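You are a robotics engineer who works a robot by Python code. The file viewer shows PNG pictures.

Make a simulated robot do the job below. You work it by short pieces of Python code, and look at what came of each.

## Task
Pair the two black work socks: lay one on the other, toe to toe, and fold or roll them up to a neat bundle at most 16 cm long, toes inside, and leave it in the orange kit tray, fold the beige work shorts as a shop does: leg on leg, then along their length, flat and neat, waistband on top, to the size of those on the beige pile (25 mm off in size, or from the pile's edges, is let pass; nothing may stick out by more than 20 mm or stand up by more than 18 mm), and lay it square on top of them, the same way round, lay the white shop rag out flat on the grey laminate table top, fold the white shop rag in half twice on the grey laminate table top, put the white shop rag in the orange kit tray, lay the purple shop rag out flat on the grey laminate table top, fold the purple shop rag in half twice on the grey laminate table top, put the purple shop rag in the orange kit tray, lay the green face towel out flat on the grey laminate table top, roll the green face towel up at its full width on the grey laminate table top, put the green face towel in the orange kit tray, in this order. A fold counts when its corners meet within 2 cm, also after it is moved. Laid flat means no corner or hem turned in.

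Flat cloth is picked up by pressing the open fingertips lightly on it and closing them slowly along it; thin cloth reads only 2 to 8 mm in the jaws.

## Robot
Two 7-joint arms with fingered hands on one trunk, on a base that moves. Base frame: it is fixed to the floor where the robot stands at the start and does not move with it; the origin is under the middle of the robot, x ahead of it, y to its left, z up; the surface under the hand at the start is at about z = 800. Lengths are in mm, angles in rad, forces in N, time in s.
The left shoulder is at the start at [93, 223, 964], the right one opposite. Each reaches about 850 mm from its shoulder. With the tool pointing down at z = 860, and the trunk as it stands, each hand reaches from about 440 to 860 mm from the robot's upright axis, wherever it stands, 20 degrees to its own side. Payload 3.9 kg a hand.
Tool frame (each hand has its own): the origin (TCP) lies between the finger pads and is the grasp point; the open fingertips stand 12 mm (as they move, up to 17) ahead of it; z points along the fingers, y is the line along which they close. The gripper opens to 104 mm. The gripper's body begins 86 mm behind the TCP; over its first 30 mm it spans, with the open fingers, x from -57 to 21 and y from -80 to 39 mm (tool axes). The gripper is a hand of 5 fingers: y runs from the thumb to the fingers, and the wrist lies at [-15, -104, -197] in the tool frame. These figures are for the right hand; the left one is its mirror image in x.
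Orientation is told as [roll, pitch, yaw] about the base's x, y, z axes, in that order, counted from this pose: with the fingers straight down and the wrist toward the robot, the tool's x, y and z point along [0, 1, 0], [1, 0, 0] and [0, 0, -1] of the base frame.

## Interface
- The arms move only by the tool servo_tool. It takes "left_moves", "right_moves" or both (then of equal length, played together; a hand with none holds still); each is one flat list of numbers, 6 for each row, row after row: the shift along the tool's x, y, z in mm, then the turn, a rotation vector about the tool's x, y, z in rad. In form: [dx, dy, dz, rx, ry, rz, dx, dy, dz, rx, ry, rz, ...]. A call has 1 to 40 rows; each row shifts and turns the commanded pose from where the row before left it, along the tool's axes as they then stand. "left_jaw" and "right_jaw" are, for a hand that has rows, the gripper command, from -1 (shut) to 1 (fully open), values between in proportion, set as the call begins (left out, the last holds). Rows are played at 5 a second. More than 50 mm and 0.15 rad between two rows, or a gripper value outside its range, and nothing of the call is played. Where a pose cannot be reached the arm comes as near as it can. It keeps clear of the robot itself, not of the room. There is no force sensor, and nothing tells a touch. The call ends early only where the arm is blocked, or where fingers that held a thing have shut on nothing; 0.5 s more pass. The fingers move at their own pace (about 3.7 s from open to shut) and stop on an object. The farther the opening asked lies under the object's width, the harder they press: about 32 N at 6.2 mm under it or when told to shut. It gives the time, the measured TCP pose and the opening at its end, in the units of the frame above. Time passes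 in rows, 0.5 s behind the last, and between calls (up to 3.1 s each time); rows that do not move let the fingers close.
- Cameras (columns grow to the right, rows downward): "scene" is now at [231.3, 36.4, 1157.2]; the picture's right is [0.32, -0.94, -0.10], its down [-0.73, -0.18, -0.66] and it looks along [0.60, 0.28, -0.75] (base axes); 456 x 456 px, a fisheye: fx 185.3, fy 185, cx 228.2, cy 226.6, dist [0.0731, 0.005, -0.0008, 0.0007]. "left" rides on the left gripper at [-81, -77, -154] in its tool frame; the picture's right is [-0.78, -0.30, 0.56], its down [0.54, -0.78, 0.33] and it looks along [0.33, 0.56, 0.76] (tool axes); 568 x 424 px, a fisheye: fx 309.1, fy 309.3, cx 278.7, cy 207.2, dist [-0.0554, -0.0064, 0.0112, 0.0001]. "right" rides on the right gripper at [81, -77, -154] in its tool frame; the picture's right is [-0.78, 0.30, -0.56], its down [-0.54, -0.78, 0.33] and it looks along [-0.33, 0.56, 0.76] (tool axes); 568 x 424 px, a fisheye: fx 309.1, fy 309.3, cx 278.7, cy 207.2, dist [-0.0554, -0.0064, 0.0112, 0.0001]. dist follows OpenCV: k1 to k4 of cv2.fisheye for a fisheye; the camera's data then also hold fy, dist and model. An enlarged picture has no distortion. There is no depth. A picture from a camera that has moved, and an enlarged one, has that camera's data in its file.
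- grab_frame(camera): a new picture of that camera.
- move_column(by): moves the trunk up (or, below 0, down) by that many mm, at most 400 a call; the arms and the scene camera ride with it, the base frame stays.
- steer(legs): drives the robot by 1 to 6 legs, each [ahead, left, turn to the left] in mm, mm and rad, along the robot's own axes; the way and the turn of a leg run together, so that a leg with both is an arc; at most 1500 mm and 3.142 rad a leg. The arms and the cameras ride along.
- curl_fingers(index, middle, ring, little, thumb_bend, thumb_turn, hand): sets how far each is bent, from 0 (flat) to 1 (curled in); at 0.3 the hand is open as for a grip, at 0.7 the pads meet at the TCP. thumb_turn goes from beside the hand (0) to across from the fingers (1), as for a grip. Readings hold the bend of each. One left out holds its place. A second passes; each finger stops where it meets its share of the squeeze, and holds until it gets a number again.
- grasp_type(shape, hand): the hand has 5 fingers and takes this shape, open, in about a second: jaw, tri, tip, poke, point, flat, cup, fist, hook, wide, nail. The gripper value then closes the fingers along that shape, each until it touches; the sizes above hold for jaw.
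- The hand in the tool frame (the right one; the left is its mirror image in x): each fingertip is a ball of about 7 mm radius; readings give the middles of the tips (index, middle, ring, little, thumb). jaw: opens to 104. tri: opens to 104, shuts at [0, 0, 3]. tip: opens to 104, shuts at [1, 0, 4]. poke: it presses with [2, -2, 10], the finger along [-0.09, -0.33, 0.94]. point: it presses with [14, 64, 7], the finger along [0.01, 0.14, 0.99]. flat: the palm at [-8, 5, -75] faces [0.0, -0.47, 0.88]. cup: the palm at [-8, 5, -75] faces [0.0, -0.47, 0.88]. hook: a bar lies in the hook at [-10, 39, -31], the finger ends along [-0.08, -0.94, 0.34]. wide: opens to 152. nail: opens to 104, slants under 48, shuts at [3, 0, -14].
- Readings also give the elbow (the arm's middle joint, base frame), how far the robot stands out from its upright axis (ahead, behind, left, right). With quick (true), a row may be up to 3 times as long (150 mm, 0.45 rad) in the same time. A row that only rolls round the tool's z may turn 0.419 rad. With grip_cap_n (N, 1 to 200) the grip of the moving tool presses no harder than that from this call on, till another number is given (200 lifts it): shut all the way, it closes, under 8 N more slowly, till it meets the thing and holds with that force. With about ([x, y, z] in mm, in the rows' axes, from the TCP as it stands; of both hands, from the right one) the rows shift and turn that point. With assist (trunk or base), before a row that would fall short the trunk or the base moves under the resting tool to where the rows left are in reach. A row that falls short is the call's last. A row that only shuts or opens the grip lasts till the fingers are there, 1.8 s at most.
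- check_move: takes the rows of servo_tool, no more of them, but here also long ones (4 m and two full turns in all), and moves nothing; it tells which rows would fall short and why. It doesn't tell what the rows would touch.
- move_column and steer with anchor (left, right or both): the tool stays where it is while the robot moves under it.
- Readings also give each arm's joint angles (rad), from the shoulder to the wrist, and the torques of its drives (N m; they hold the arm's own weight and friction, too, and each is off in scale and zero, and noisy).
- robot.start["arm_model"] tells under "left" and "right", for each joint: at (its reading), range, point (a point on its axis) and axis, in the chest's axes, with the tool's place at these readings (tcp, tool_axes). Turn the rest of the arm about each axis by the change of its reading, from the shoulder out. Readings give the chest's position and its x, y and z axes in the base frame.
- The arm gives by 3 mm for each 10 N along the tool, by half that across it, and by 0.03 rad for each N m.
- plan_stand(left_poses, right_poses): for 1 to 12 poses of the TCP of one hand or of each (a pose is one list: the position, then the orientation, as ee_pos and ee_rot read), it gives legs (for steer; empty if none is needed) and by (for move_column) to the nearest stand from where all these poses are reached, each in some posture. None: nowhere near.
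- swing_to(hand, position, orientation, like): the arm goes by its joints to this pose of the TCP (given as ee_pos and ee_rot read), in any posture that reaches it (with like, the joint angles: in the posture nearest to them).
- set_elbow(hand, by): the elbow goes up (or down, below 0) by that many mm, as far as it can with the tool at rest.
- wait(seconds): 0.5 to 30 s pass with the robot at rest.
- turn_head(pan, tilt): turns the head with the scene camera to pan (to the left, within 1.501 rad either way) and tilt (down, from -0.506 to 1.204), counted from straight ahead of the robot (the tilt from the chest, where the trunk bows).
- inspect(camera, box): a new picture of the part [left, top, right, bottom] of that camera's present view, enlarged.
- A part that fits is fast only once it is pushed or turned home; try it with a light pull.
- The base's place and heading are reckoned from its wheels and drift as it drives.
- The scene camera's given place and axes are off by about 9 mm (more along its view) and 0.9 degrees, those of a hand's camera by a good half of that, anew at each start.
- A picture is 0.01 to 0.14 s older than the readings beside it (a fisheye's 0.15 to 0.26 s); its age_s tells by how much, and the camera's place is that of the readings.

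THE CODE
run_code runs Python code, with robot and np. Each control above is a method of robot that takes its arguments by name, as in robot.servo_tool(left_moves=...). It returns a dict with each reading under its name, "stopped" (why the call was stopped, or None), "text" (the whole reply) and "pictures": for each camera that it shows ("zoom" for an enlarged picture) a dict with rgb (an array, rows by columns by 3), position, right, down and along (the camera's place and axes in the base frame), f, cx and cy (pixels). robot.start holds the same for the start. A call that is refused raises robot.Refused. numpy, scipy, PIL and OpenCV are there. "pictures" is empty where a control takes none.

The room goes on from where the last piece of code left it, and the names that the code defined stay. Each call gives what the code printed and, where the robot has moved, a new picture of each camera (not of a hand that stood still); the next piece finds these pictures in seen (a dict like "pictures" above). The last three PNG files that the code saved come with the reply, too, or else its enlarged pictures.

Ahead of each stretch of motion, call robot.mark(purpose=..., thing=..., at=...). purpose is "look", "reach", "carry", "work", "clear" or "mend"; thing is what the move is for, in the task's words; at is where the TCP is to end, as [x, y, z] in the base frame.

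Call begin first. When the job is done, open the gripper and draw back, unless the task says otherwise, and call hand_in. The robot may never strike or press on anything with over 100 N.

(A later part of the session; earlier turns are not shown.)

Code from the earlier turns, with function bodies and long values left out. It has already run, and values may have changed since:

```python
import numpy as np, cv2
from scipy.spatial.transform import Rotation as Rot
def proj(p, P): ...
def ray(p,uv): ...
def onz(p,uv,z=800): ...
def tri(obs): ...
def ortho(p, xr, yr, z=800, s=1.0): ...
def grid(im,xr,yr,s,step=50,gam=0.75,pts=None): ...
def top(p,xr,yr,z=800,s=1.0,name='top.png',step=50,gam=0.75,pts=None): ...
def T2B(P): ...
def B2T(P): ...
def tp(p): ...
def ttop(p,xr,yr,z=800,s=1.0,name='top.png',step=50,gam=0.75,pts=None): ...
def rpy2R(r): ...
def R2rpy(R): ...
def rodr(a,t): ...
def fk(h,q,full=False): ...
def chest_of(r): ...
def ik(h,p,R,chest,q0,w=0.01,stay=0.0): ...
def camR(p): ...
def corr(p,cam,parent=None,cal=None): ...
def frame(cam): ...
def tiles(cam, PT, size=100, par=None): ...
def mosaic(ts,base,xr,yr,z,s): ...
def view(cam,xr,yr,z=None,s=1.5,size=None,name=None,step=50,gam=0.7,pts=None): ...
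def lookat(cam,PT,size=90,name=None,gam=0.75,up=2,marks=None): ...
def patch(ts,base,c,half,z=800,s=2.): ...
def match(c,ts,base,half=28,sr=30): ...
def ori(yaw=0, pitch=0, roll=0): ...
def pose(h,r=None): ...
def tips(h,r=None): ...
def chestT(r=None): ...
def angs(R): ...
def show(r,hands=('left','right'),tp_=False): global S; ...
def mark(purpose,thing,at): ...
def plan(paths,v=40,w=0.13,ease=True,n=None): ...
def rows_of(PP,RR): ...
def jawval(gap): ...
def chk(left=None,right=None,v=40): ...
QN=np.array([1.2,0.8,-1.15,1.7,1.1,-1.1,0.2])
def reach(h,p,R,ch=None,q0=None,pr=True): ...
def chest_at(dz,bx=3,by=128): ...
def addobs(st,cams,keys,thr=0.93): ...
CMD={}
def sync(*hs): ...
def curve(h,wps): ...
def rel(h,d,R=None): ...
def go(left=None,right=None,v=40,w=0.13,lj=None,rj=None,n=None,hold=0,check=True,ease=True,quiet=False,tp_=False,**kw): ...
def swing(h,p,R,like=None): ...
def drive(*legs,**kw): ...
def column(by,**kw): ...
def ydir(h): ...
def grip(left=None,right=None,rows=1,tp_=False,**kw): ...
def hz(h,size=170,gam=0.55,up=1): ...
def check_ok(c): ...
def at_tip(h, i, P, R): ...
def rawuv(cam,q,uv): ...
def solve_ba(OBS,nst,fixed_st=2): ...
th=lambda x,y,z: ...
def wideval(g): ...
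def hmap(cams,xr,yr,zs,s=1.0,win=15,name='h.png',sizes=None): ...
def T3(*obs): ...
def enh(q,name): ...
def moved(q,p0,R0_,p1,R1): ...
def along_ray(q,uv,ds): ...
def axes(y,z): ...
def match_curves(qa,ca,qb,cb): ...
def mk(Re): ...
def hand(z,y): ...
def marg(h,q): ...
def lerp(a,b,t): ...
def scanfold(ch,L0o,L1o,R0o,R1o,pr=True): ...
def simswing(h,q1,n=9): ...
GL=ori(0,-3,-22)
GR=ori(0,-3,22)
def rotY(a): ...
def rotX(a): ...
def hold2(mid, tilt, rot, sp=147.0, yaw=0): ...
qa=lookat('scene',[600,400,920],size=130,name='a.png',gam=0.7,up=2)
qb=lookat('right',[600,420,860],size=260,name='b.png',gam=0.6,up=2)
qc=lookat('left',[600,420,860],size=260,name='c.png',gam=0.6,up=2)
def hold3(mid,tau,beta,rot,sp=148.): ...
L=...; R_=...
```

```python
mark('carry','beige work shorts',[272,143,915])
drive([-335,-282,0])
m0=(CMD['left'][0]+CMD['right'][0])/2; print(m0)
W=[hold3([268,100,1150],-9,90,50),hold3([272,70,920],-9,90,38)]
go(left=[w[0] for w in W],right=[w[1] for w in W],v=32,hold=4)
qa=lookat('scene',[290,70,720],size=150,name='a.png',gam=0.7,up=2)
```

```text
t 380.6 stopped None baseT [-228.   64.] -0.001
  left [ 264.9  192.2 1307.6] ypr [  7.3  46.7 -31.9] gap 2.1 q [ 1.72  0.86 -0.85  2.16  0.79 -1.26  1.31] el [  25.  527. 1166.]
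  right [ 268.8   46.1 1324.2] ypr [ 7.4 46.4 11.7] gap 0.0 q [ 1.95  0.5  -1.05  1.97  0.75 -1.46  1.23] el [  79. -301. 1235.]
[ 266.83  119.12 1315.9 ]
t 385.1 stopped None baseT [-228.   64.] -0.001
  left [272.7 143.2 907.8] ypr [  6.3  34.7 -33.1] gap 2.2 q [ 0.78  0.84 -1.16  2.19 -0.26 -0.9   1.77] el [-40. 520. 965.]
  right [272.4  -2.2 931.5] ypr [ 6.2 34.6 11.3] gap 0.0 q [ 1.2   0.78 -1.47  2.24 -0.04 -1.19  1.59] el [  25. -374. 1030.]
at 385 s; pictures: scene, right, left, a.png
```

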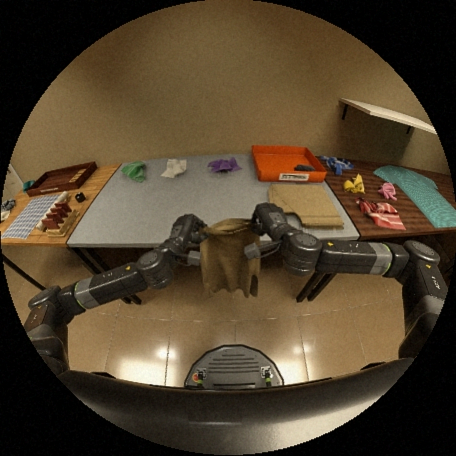

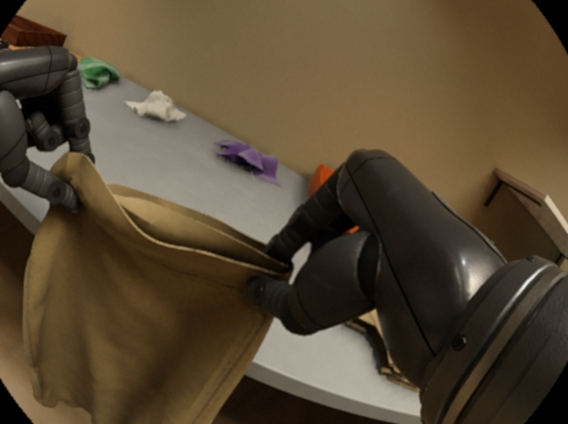

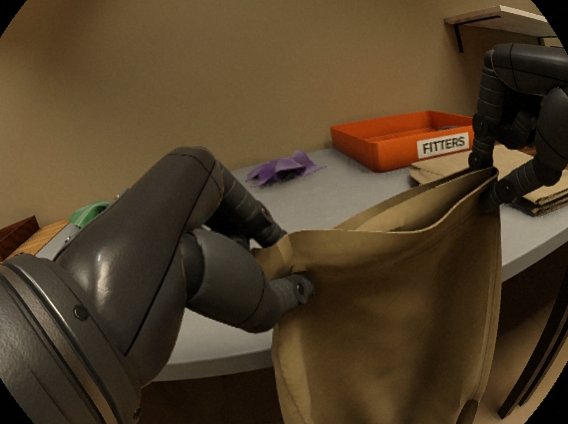

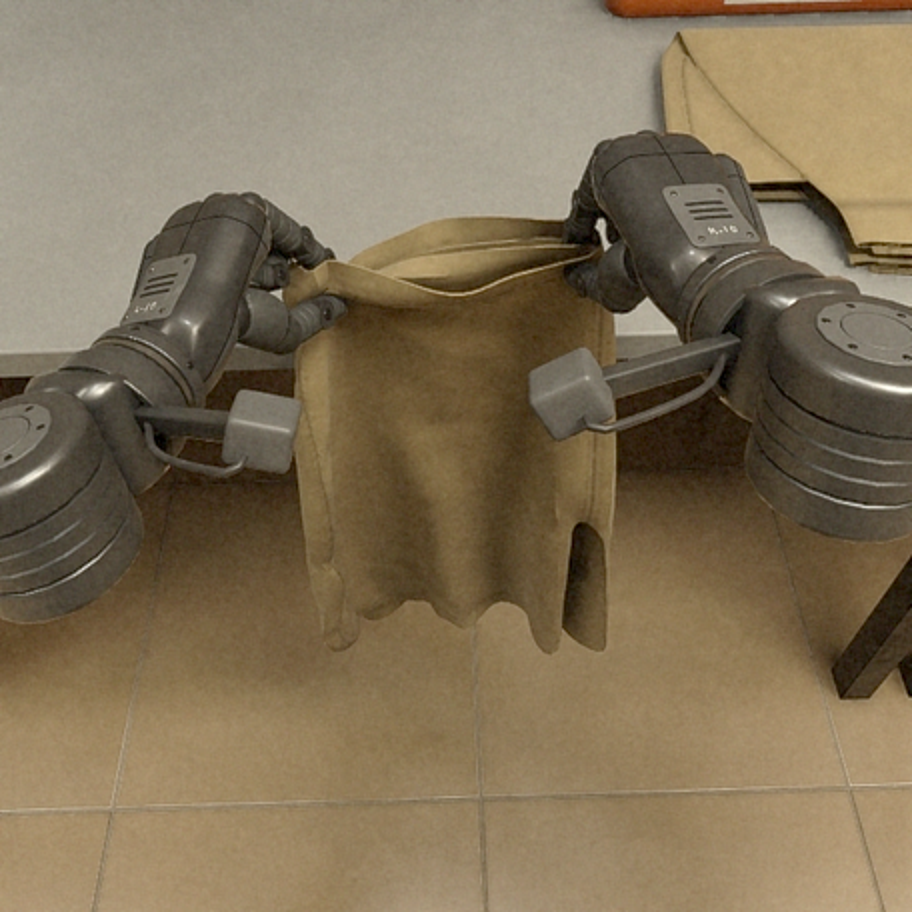

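```python
qa=lookat('scene',[280,120,915],size=76,name='a.png',gam=0.6,up=2)
qb=lookat('right',[280,125,915],size=110,name='b.png',gam=0.6,up=2)
```

```text
at 386 s; pictures: a.png, b.png
```

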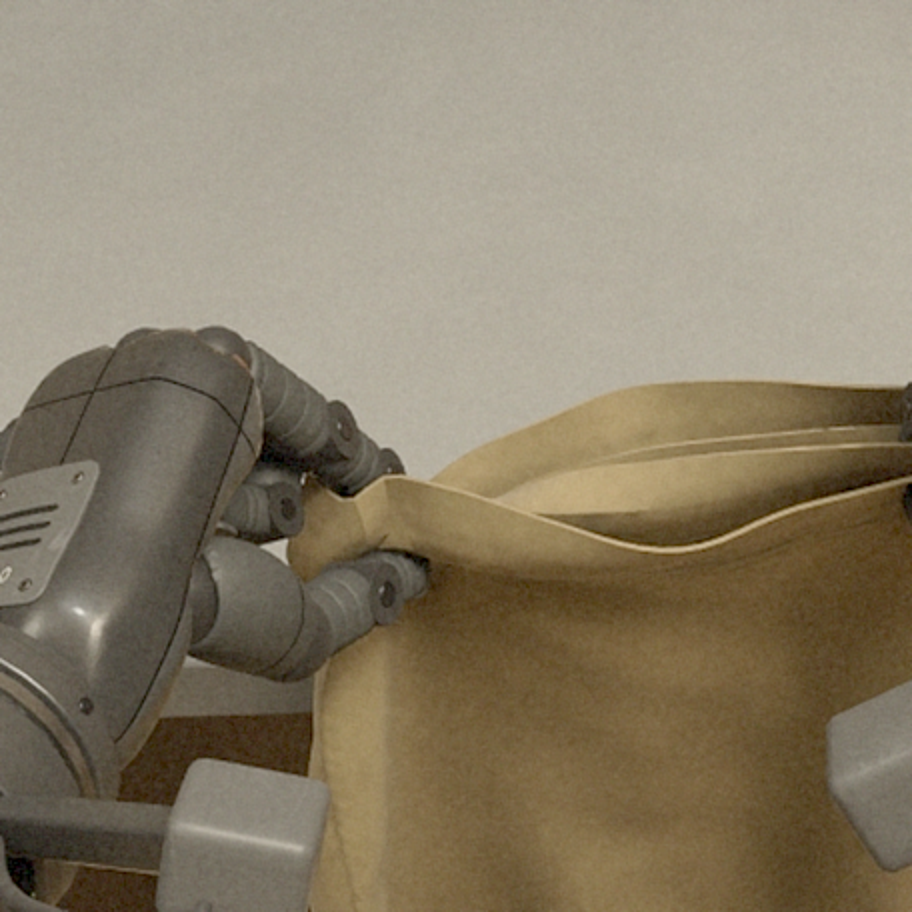

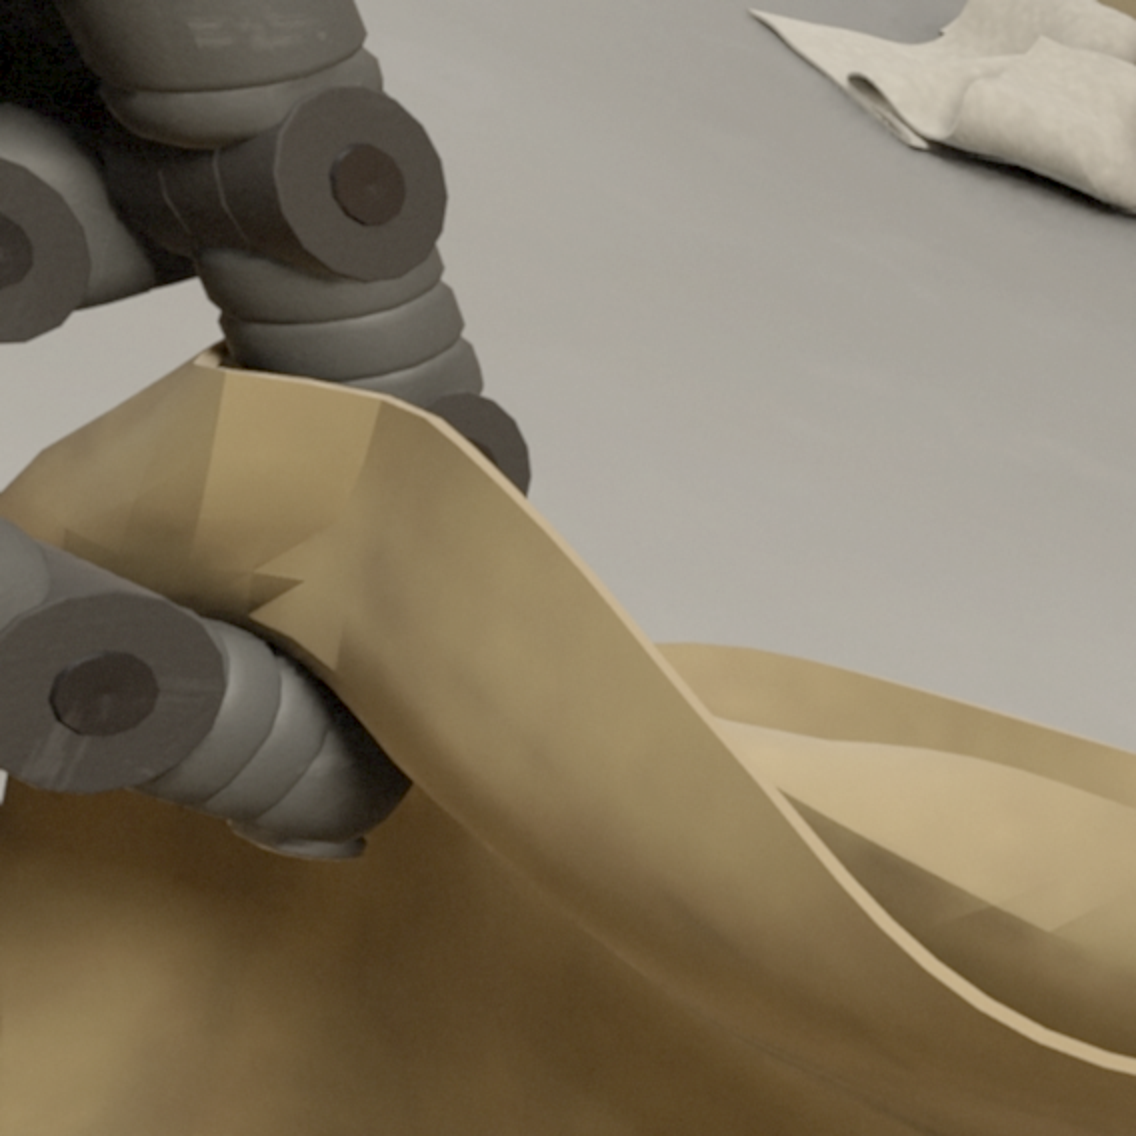

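```python
W=[hold3([330,70,915],-8,75,34),hold3([430,70,915],-5,45,30)]
mark('work','beige work shorts',W[-1][0][0])
go(left=[w[0] for w in W],right=[w[1] for w in W],v=22,hold=3)
qa=lookat('scene',[320,80,780],size=130,name='a.png',gam=0.7,up=2)
```

```text
t 389.1 stopped None baseT [-228.   64.] -0.001
  left [426.  143.9 910.4] ypr [  5.6  26.8 -26.1] gap 0.0 q [ 1.16  0.61 -1.25  1.63  0.23 -0.77  1.5 ] el [  52.  462. 1011.]
  right [434.3  -3.5 919.7] ypr [ 5.3 26.9 17.8] gap 2.5 q [ 1.37  0.6  -1.48  1.56  0.39 -0.66  1.41] el [  72. -327. 1061.]
at 390 s; pictures: scene, right, left, a.png
```

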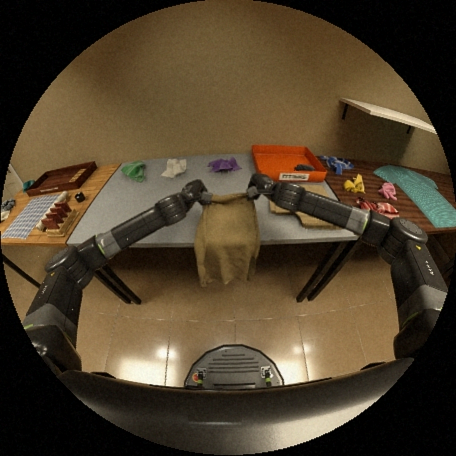

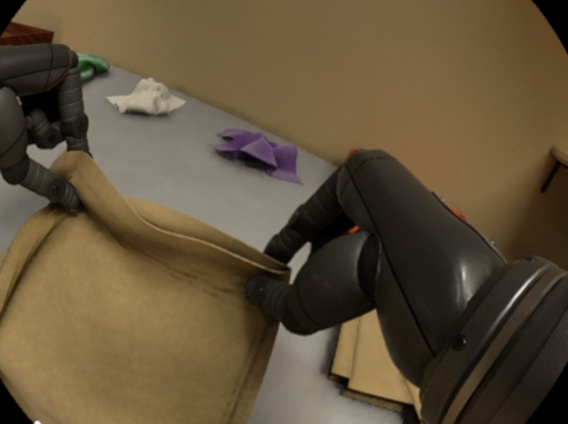

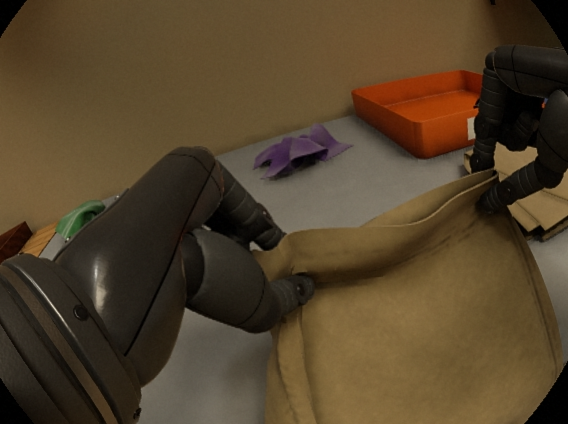

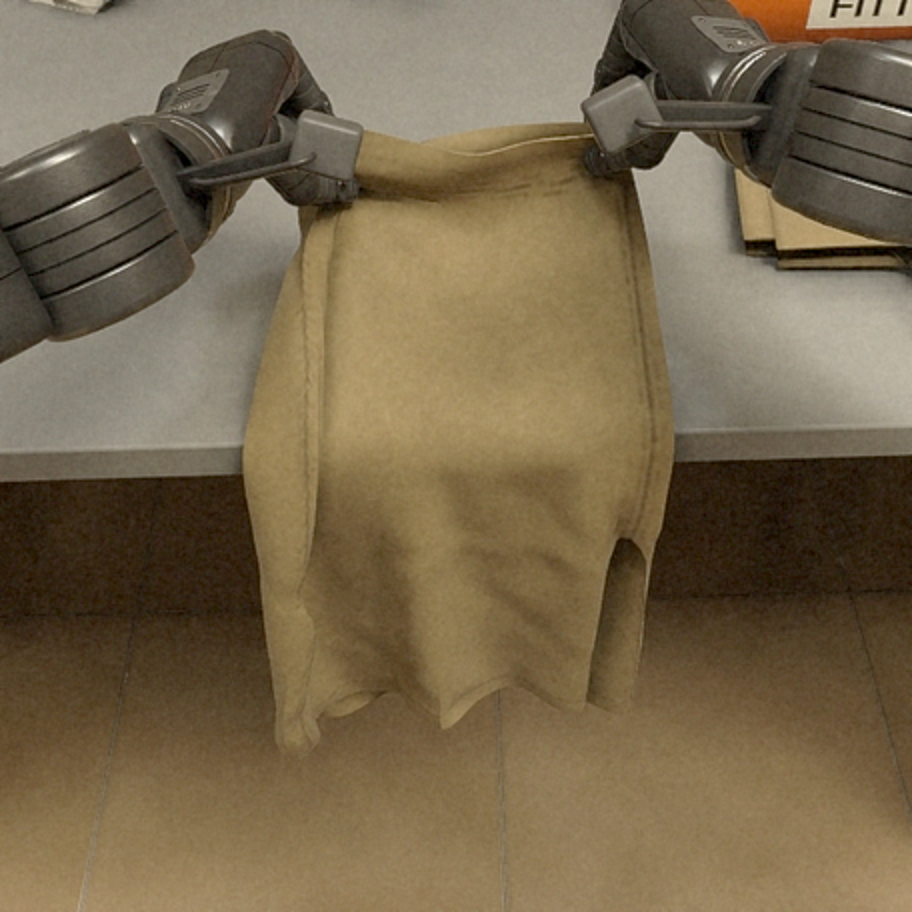

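```python
qa=lookat('scene',[330,160,820],size=76,name='a.png',gam=0.7,up=2)
qb=lookat('left',[330,165,830],size=200,name='b.png',gam=0.7,up=2)
qc=lookat('right',[340,160,830],size=200,name='c.png',gam=0.7,up=2)
```

```text
at 392 s; pictures: a.png, b.png, c.png
```

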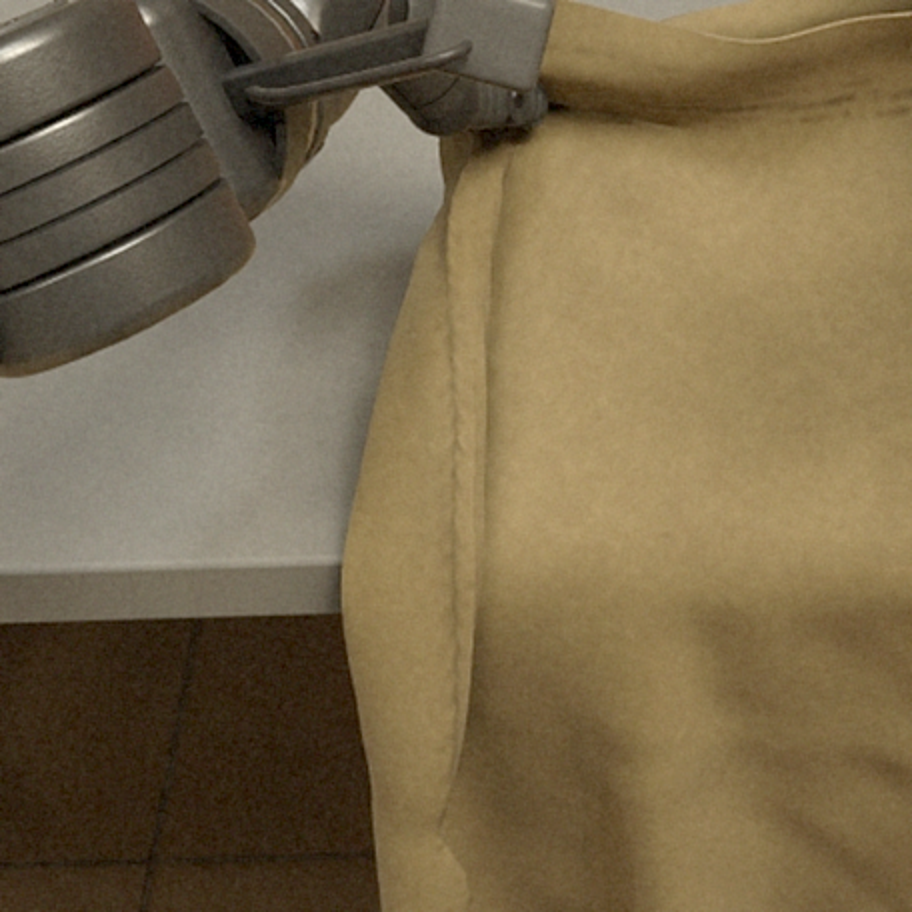

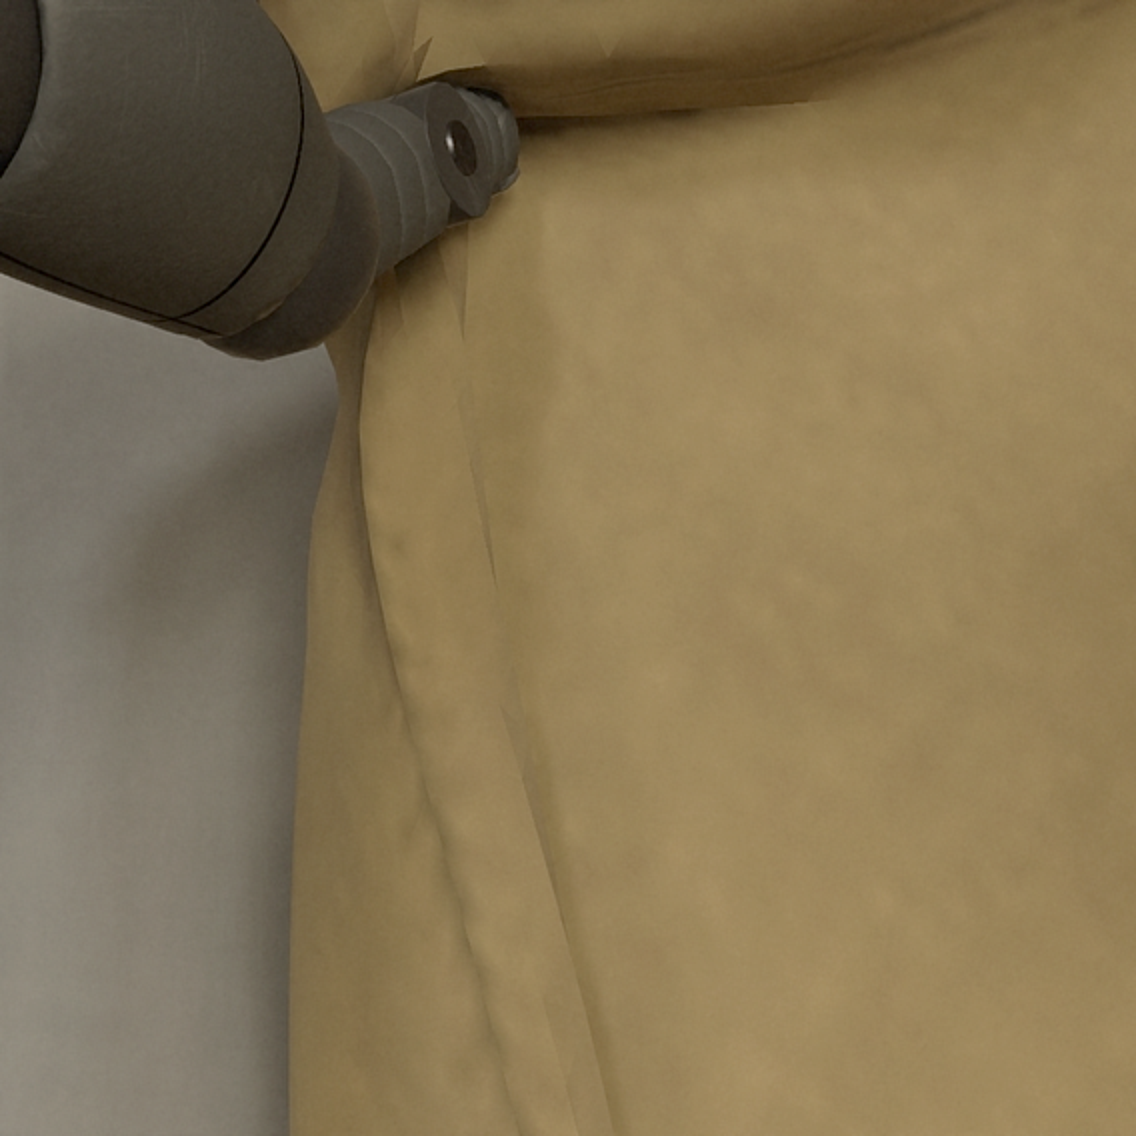

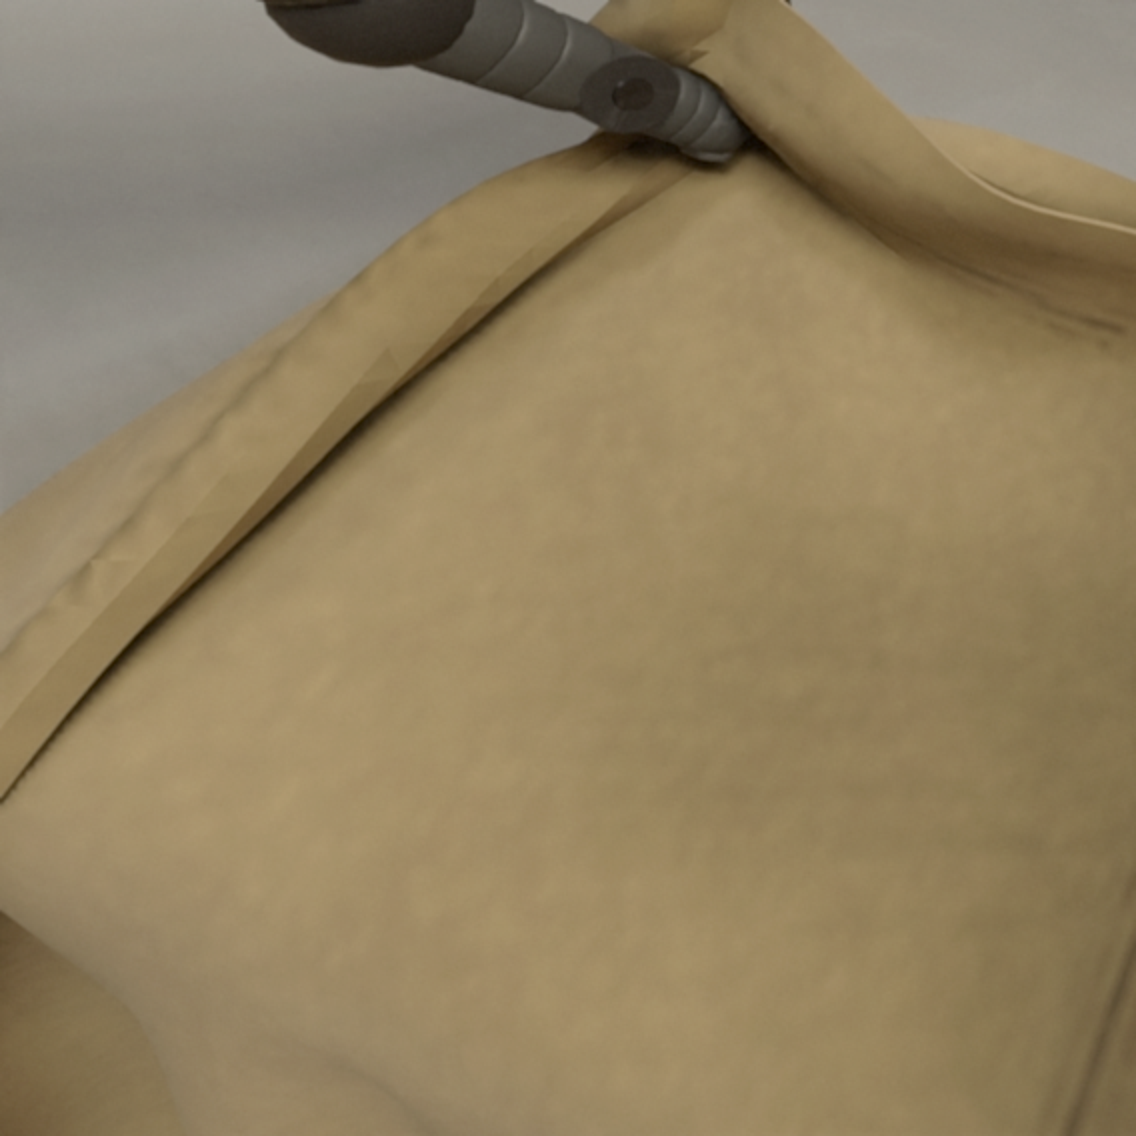

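```python
W=[hold3([340,70,912],-11,72,33),hold3([275,70,905],-15,90,36)]
mark('mend','beige work shorts',W[-1][0][0])
go(left=[w[0] for w in W],right=[w[1] for w in W],v=25,hold=6)
qa=lookat('scene',[290,70,740],size=130,name='a.png',gam=0.7,up=2)
qb=lookat('right',[270,100,720],size=300,name='b.png',gam=0.7,up=2)
```

```text
t 395.2 stopped None baseT [-228.   64.] -0.001
  left [276.3 142.3 885.5] ypr [  9.5  31.8 -39.6] gap 0.0 q [ 0.71  0.83 -1.13  2.12 -0.32 -0.79  1.89] el [-51. 519. 952.]
  right [275.4  -1.1 924.4] ypr [ 9.6 31.6  4.4] gap 2.6 q [ 1.26  0.73 -1.51  2.21  0.05 -1.26  1.5 ] el [  40. -361. 1040.]
at 396 s; pictures: scene, right, left, a.png, b.png
```

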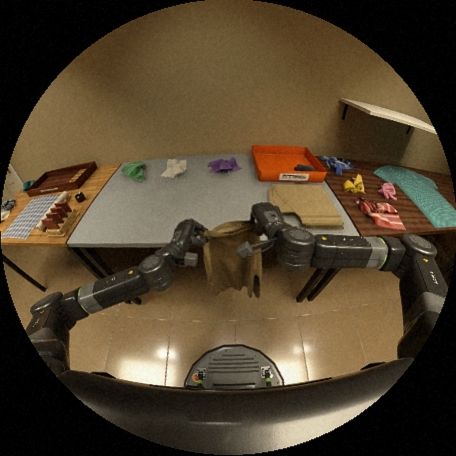

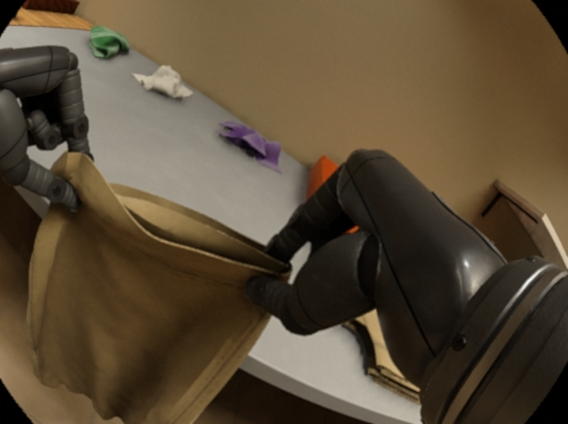

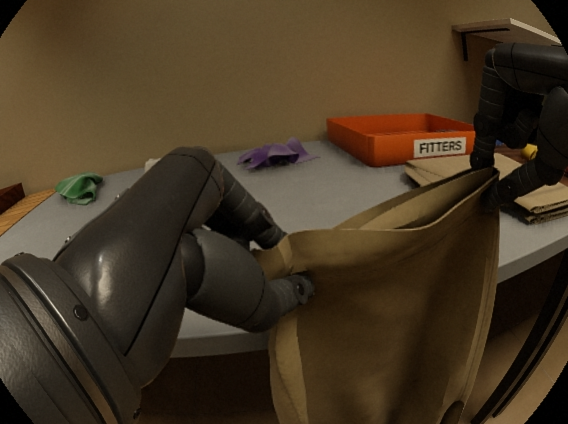

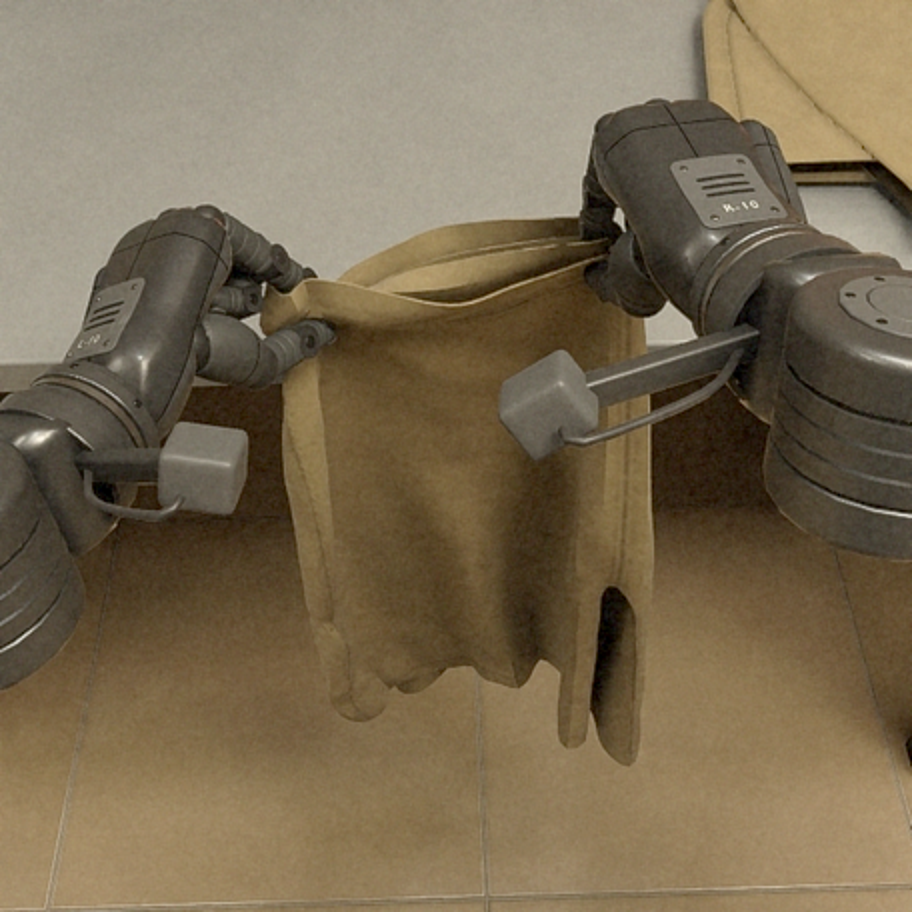

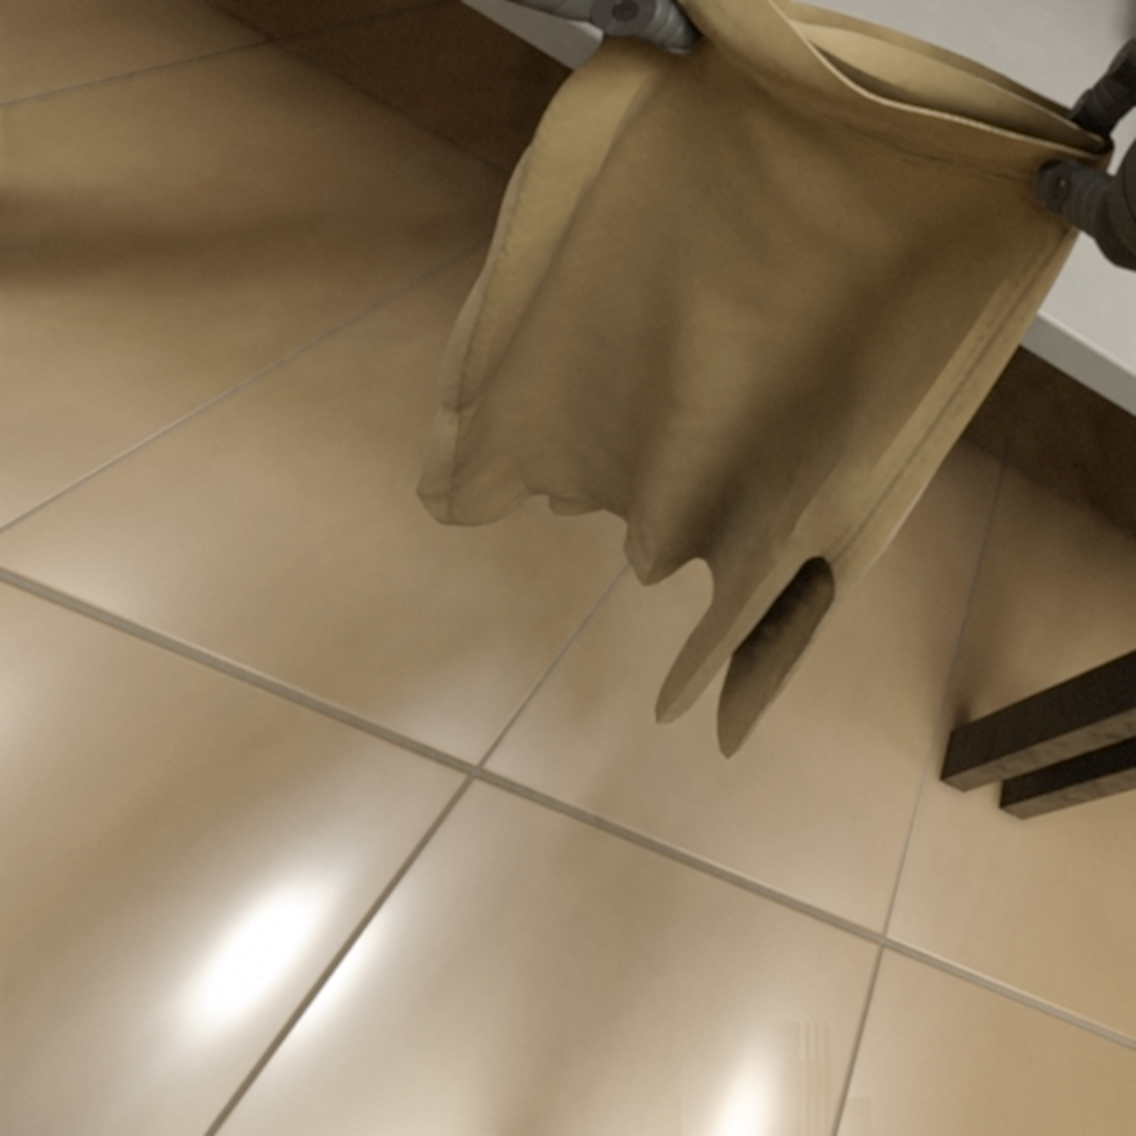

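```python
W=[hold3([330,70,898],-14,72,32),hold3([420,70,892],-14,40,25)]
mark('work','beige work shorts',W[-1][0][0])
go(left=[w[0] for w in W],right=[w[1] for w in W],v=20,hold=4)
qa=lookat('scene',[320,70,780],size=120,name='a.png',gam=0.7,up=2)
qc=lookat('right',[340,130,830],size=260,name='c.png',gam=0.7,up=2)
```

```text
t 399.5 stopped None baseT [-228.   64.] -0.001
  left [407.2 142.2 880.8] ypr [ 14.2  21.1 -31.6] gap 0.0 q [ 1.05  0.6  -1.19  1.67  0.16 -0.87  1.64] el [ 41. 457. 984.]
  right [433.2  -1.1 903.5] ypr [14.2 20.8 12.4] gap 2.6 q [ 1.47  0.57 -1.59  1.46  0.7  -0.59  1.12] el [  83. -319. 1086.]
at 401 s; pictures: scene, right, left, a.png, c.png
```

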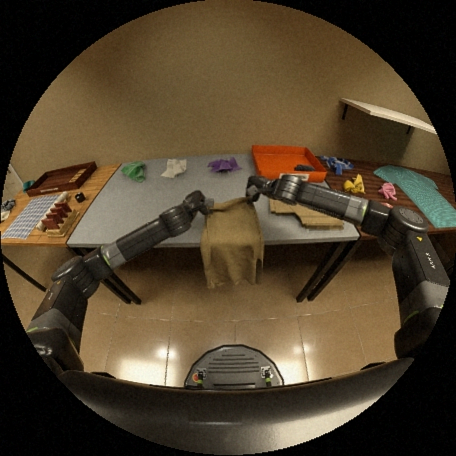

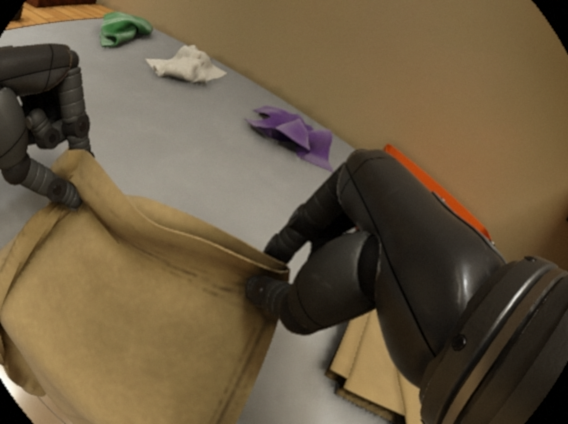

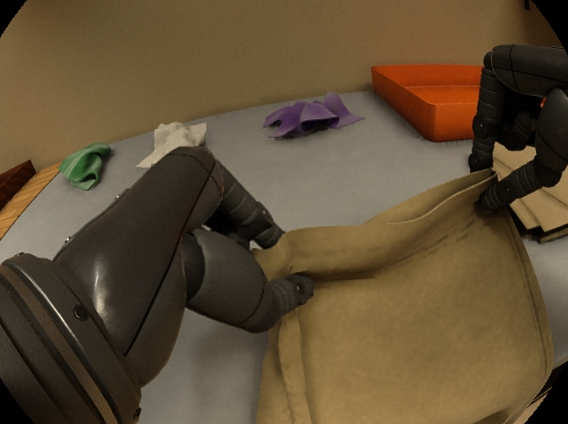

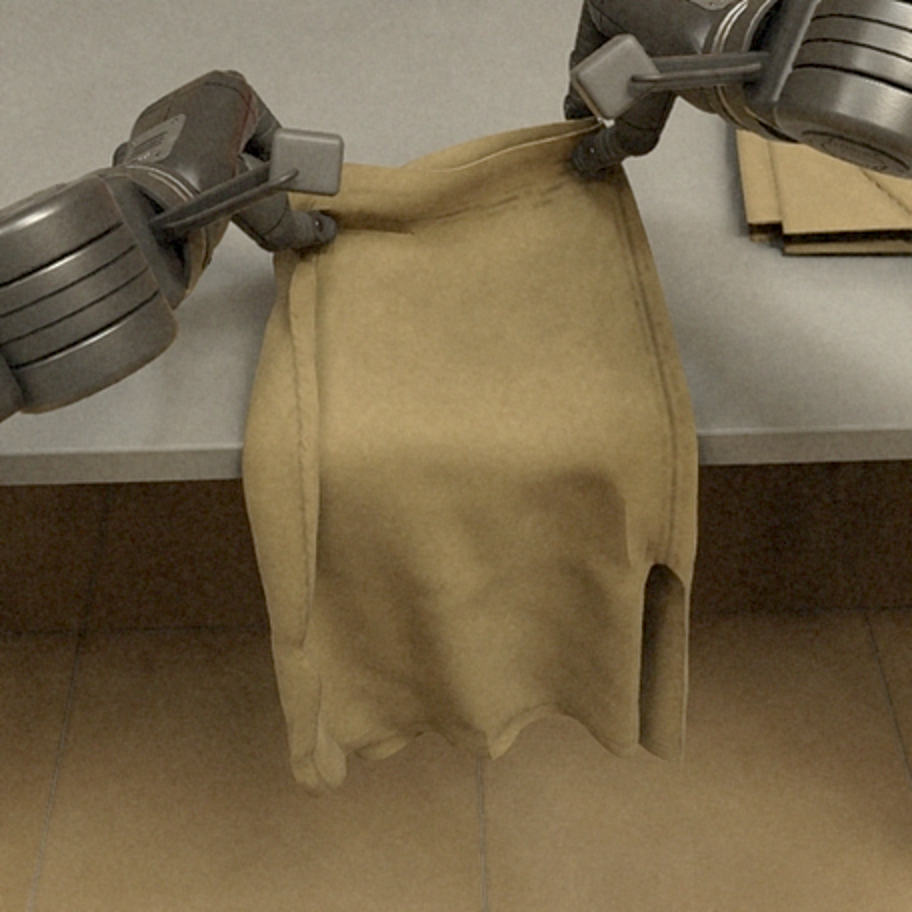

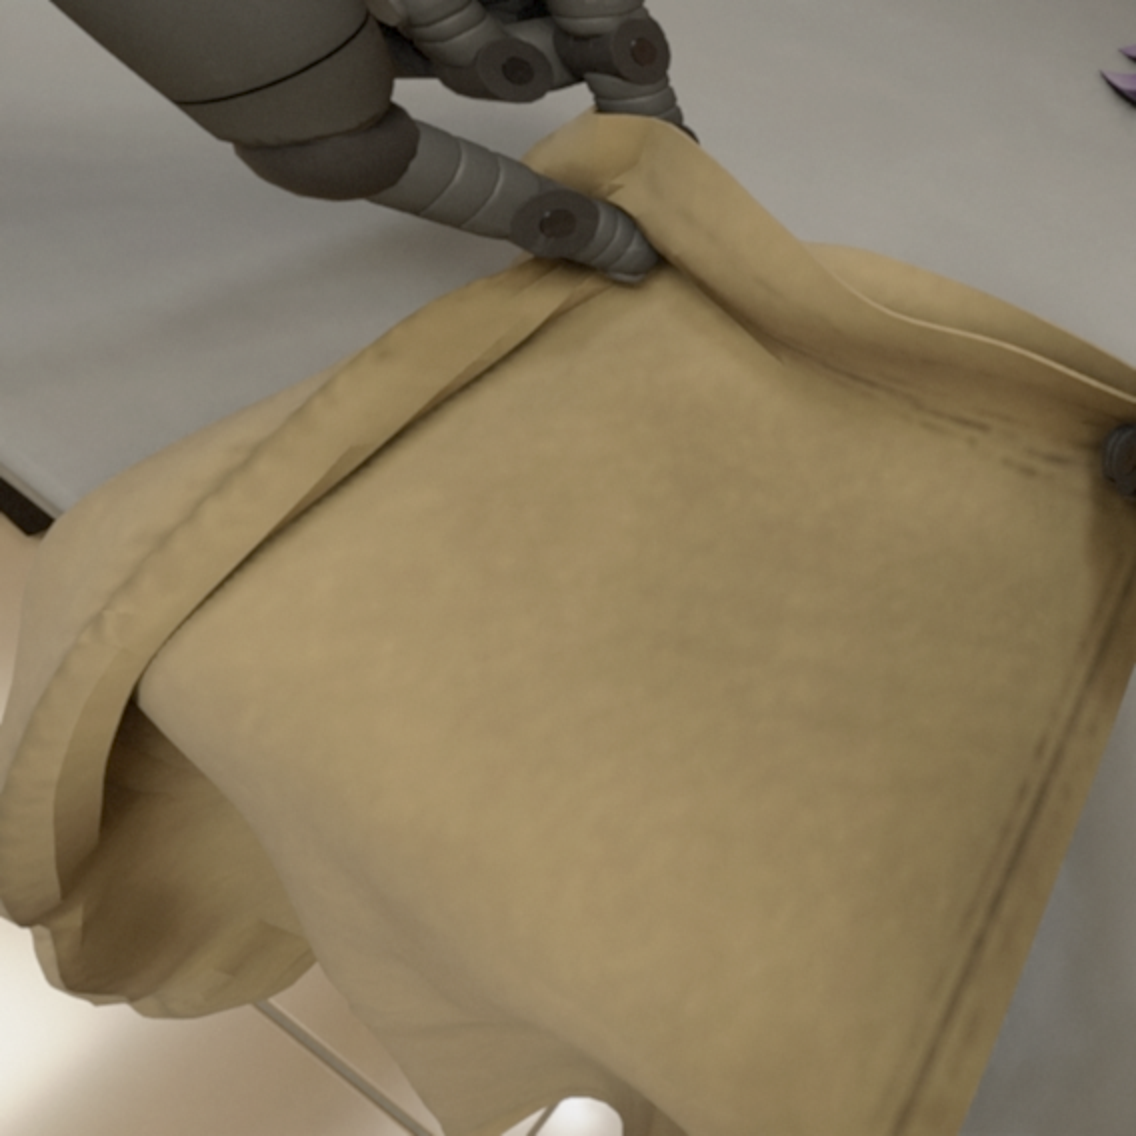

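```python
mark('work','beige work shorts',[640,142,880])
drive([230,0,0])
robot.wait(seconds=0.5)
view('scene',(200,800),(-200,350),z=806,s=1.5,name='v.png',gam=0.9)
```

```text
t 403.4 stopped None baseT [ 1. 62.] -0.004
  left [637.3 141.8 881.2] ypr [ 14.1  21.2 -31.7] gap 0.0 q [ 1.05  0.6  -1.19  1.67  0.16 -0.87  1.64] el [271. 456. 984.]
  right [663.2  -1.3 904. ] ypr [14.2 20.8 12.3] gap 2.5 q [ 1.47  0.57 -1.59  1.46  0.7  -0.59  1.12] el [ 313. -319. 1086.]
at 405 s; pictures: scene, right, left, v.png
```

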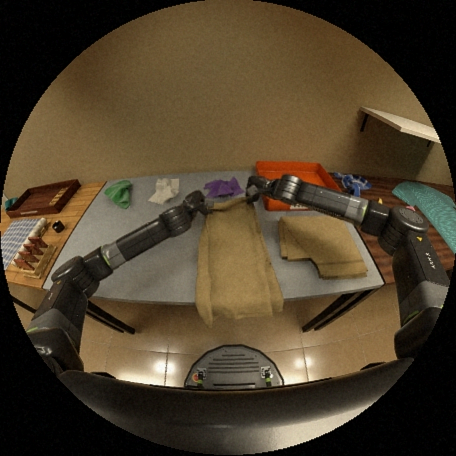

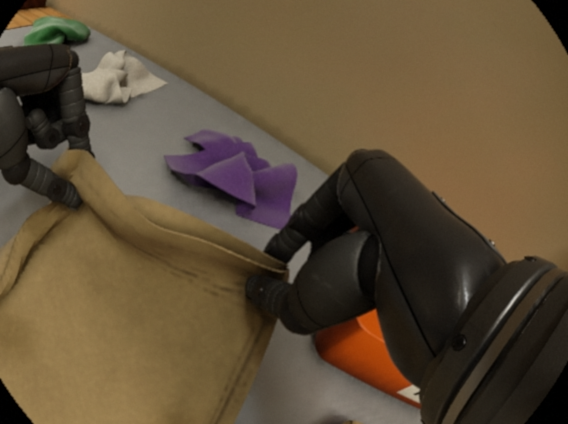

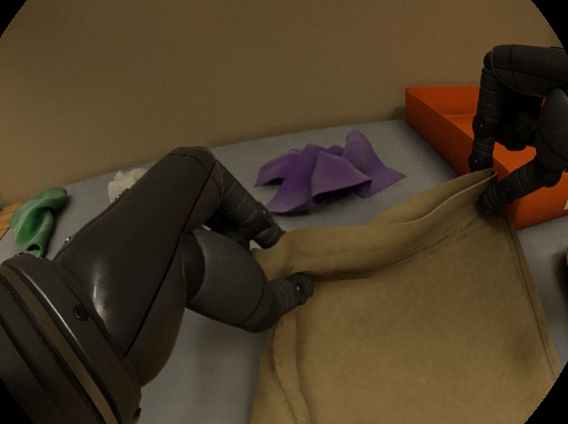

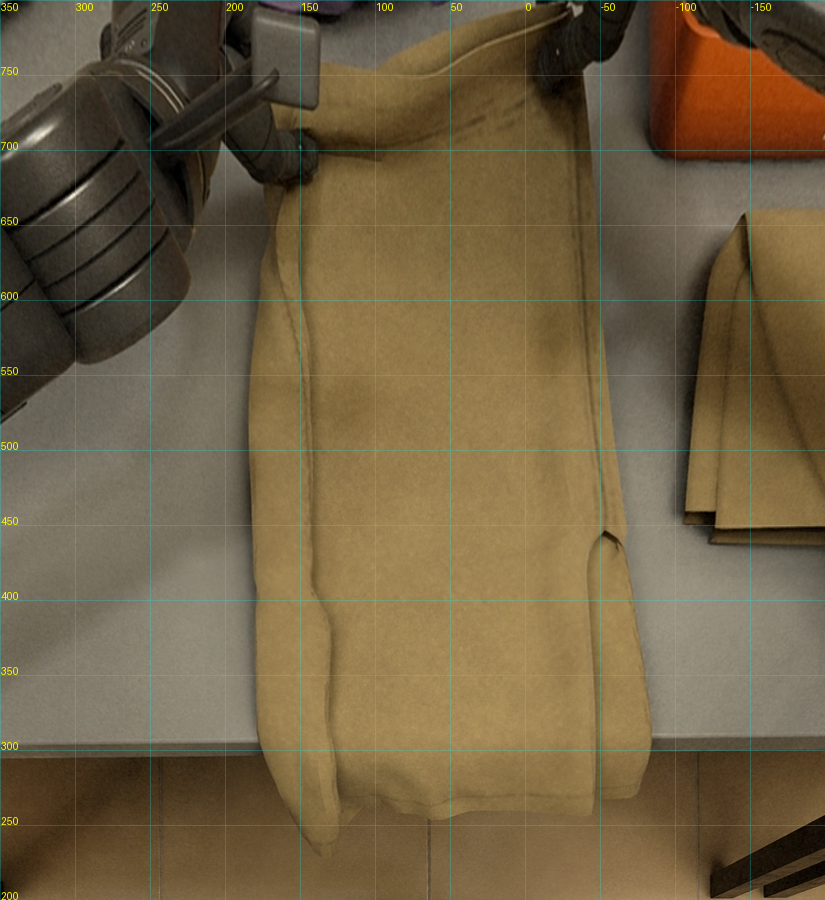

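```python
W=[hold3([685,85,870],-7,25,15),hold3([718,100,828],-2,5,0)]
print(chk(left=[w[0] for w in W],right=[w[1] for w in W])['text'][:100])
mark('work','beige work shorts',W[-1][0][0])
go(left=[w[0] for w in W],right=[w[1] for w in W],v=18,hold=3)
view('scene',(200,800),(-200,350),z=808,s=1.5,name='v.png',gam=0.9)
```

```text
every row is in reach
left fingertips at the last pose, as now bent (base frame): [[612.0, 404.0, 82
t 407.1 stopped None baseT [ 1. 62.] -0.004
  left [716.1 174.  828.2] ypr [  1.9  -2.8 -22.2] gap 0.0 q [ 1.33  0.33 -1.3   0.8   1.24 -0.79  0.63] el [ 336.  375. 1044.]
  right [721.4  26.3 828.2] ypr [ 2.1 -3.  21.7] gap 2.5 q [ 1.42  0.13 -1.51  0.59  1.48 -0.72  0.54] el [ 352. -180. 1065.]
at 407 s; pictures: scene, right, left, v.png
```

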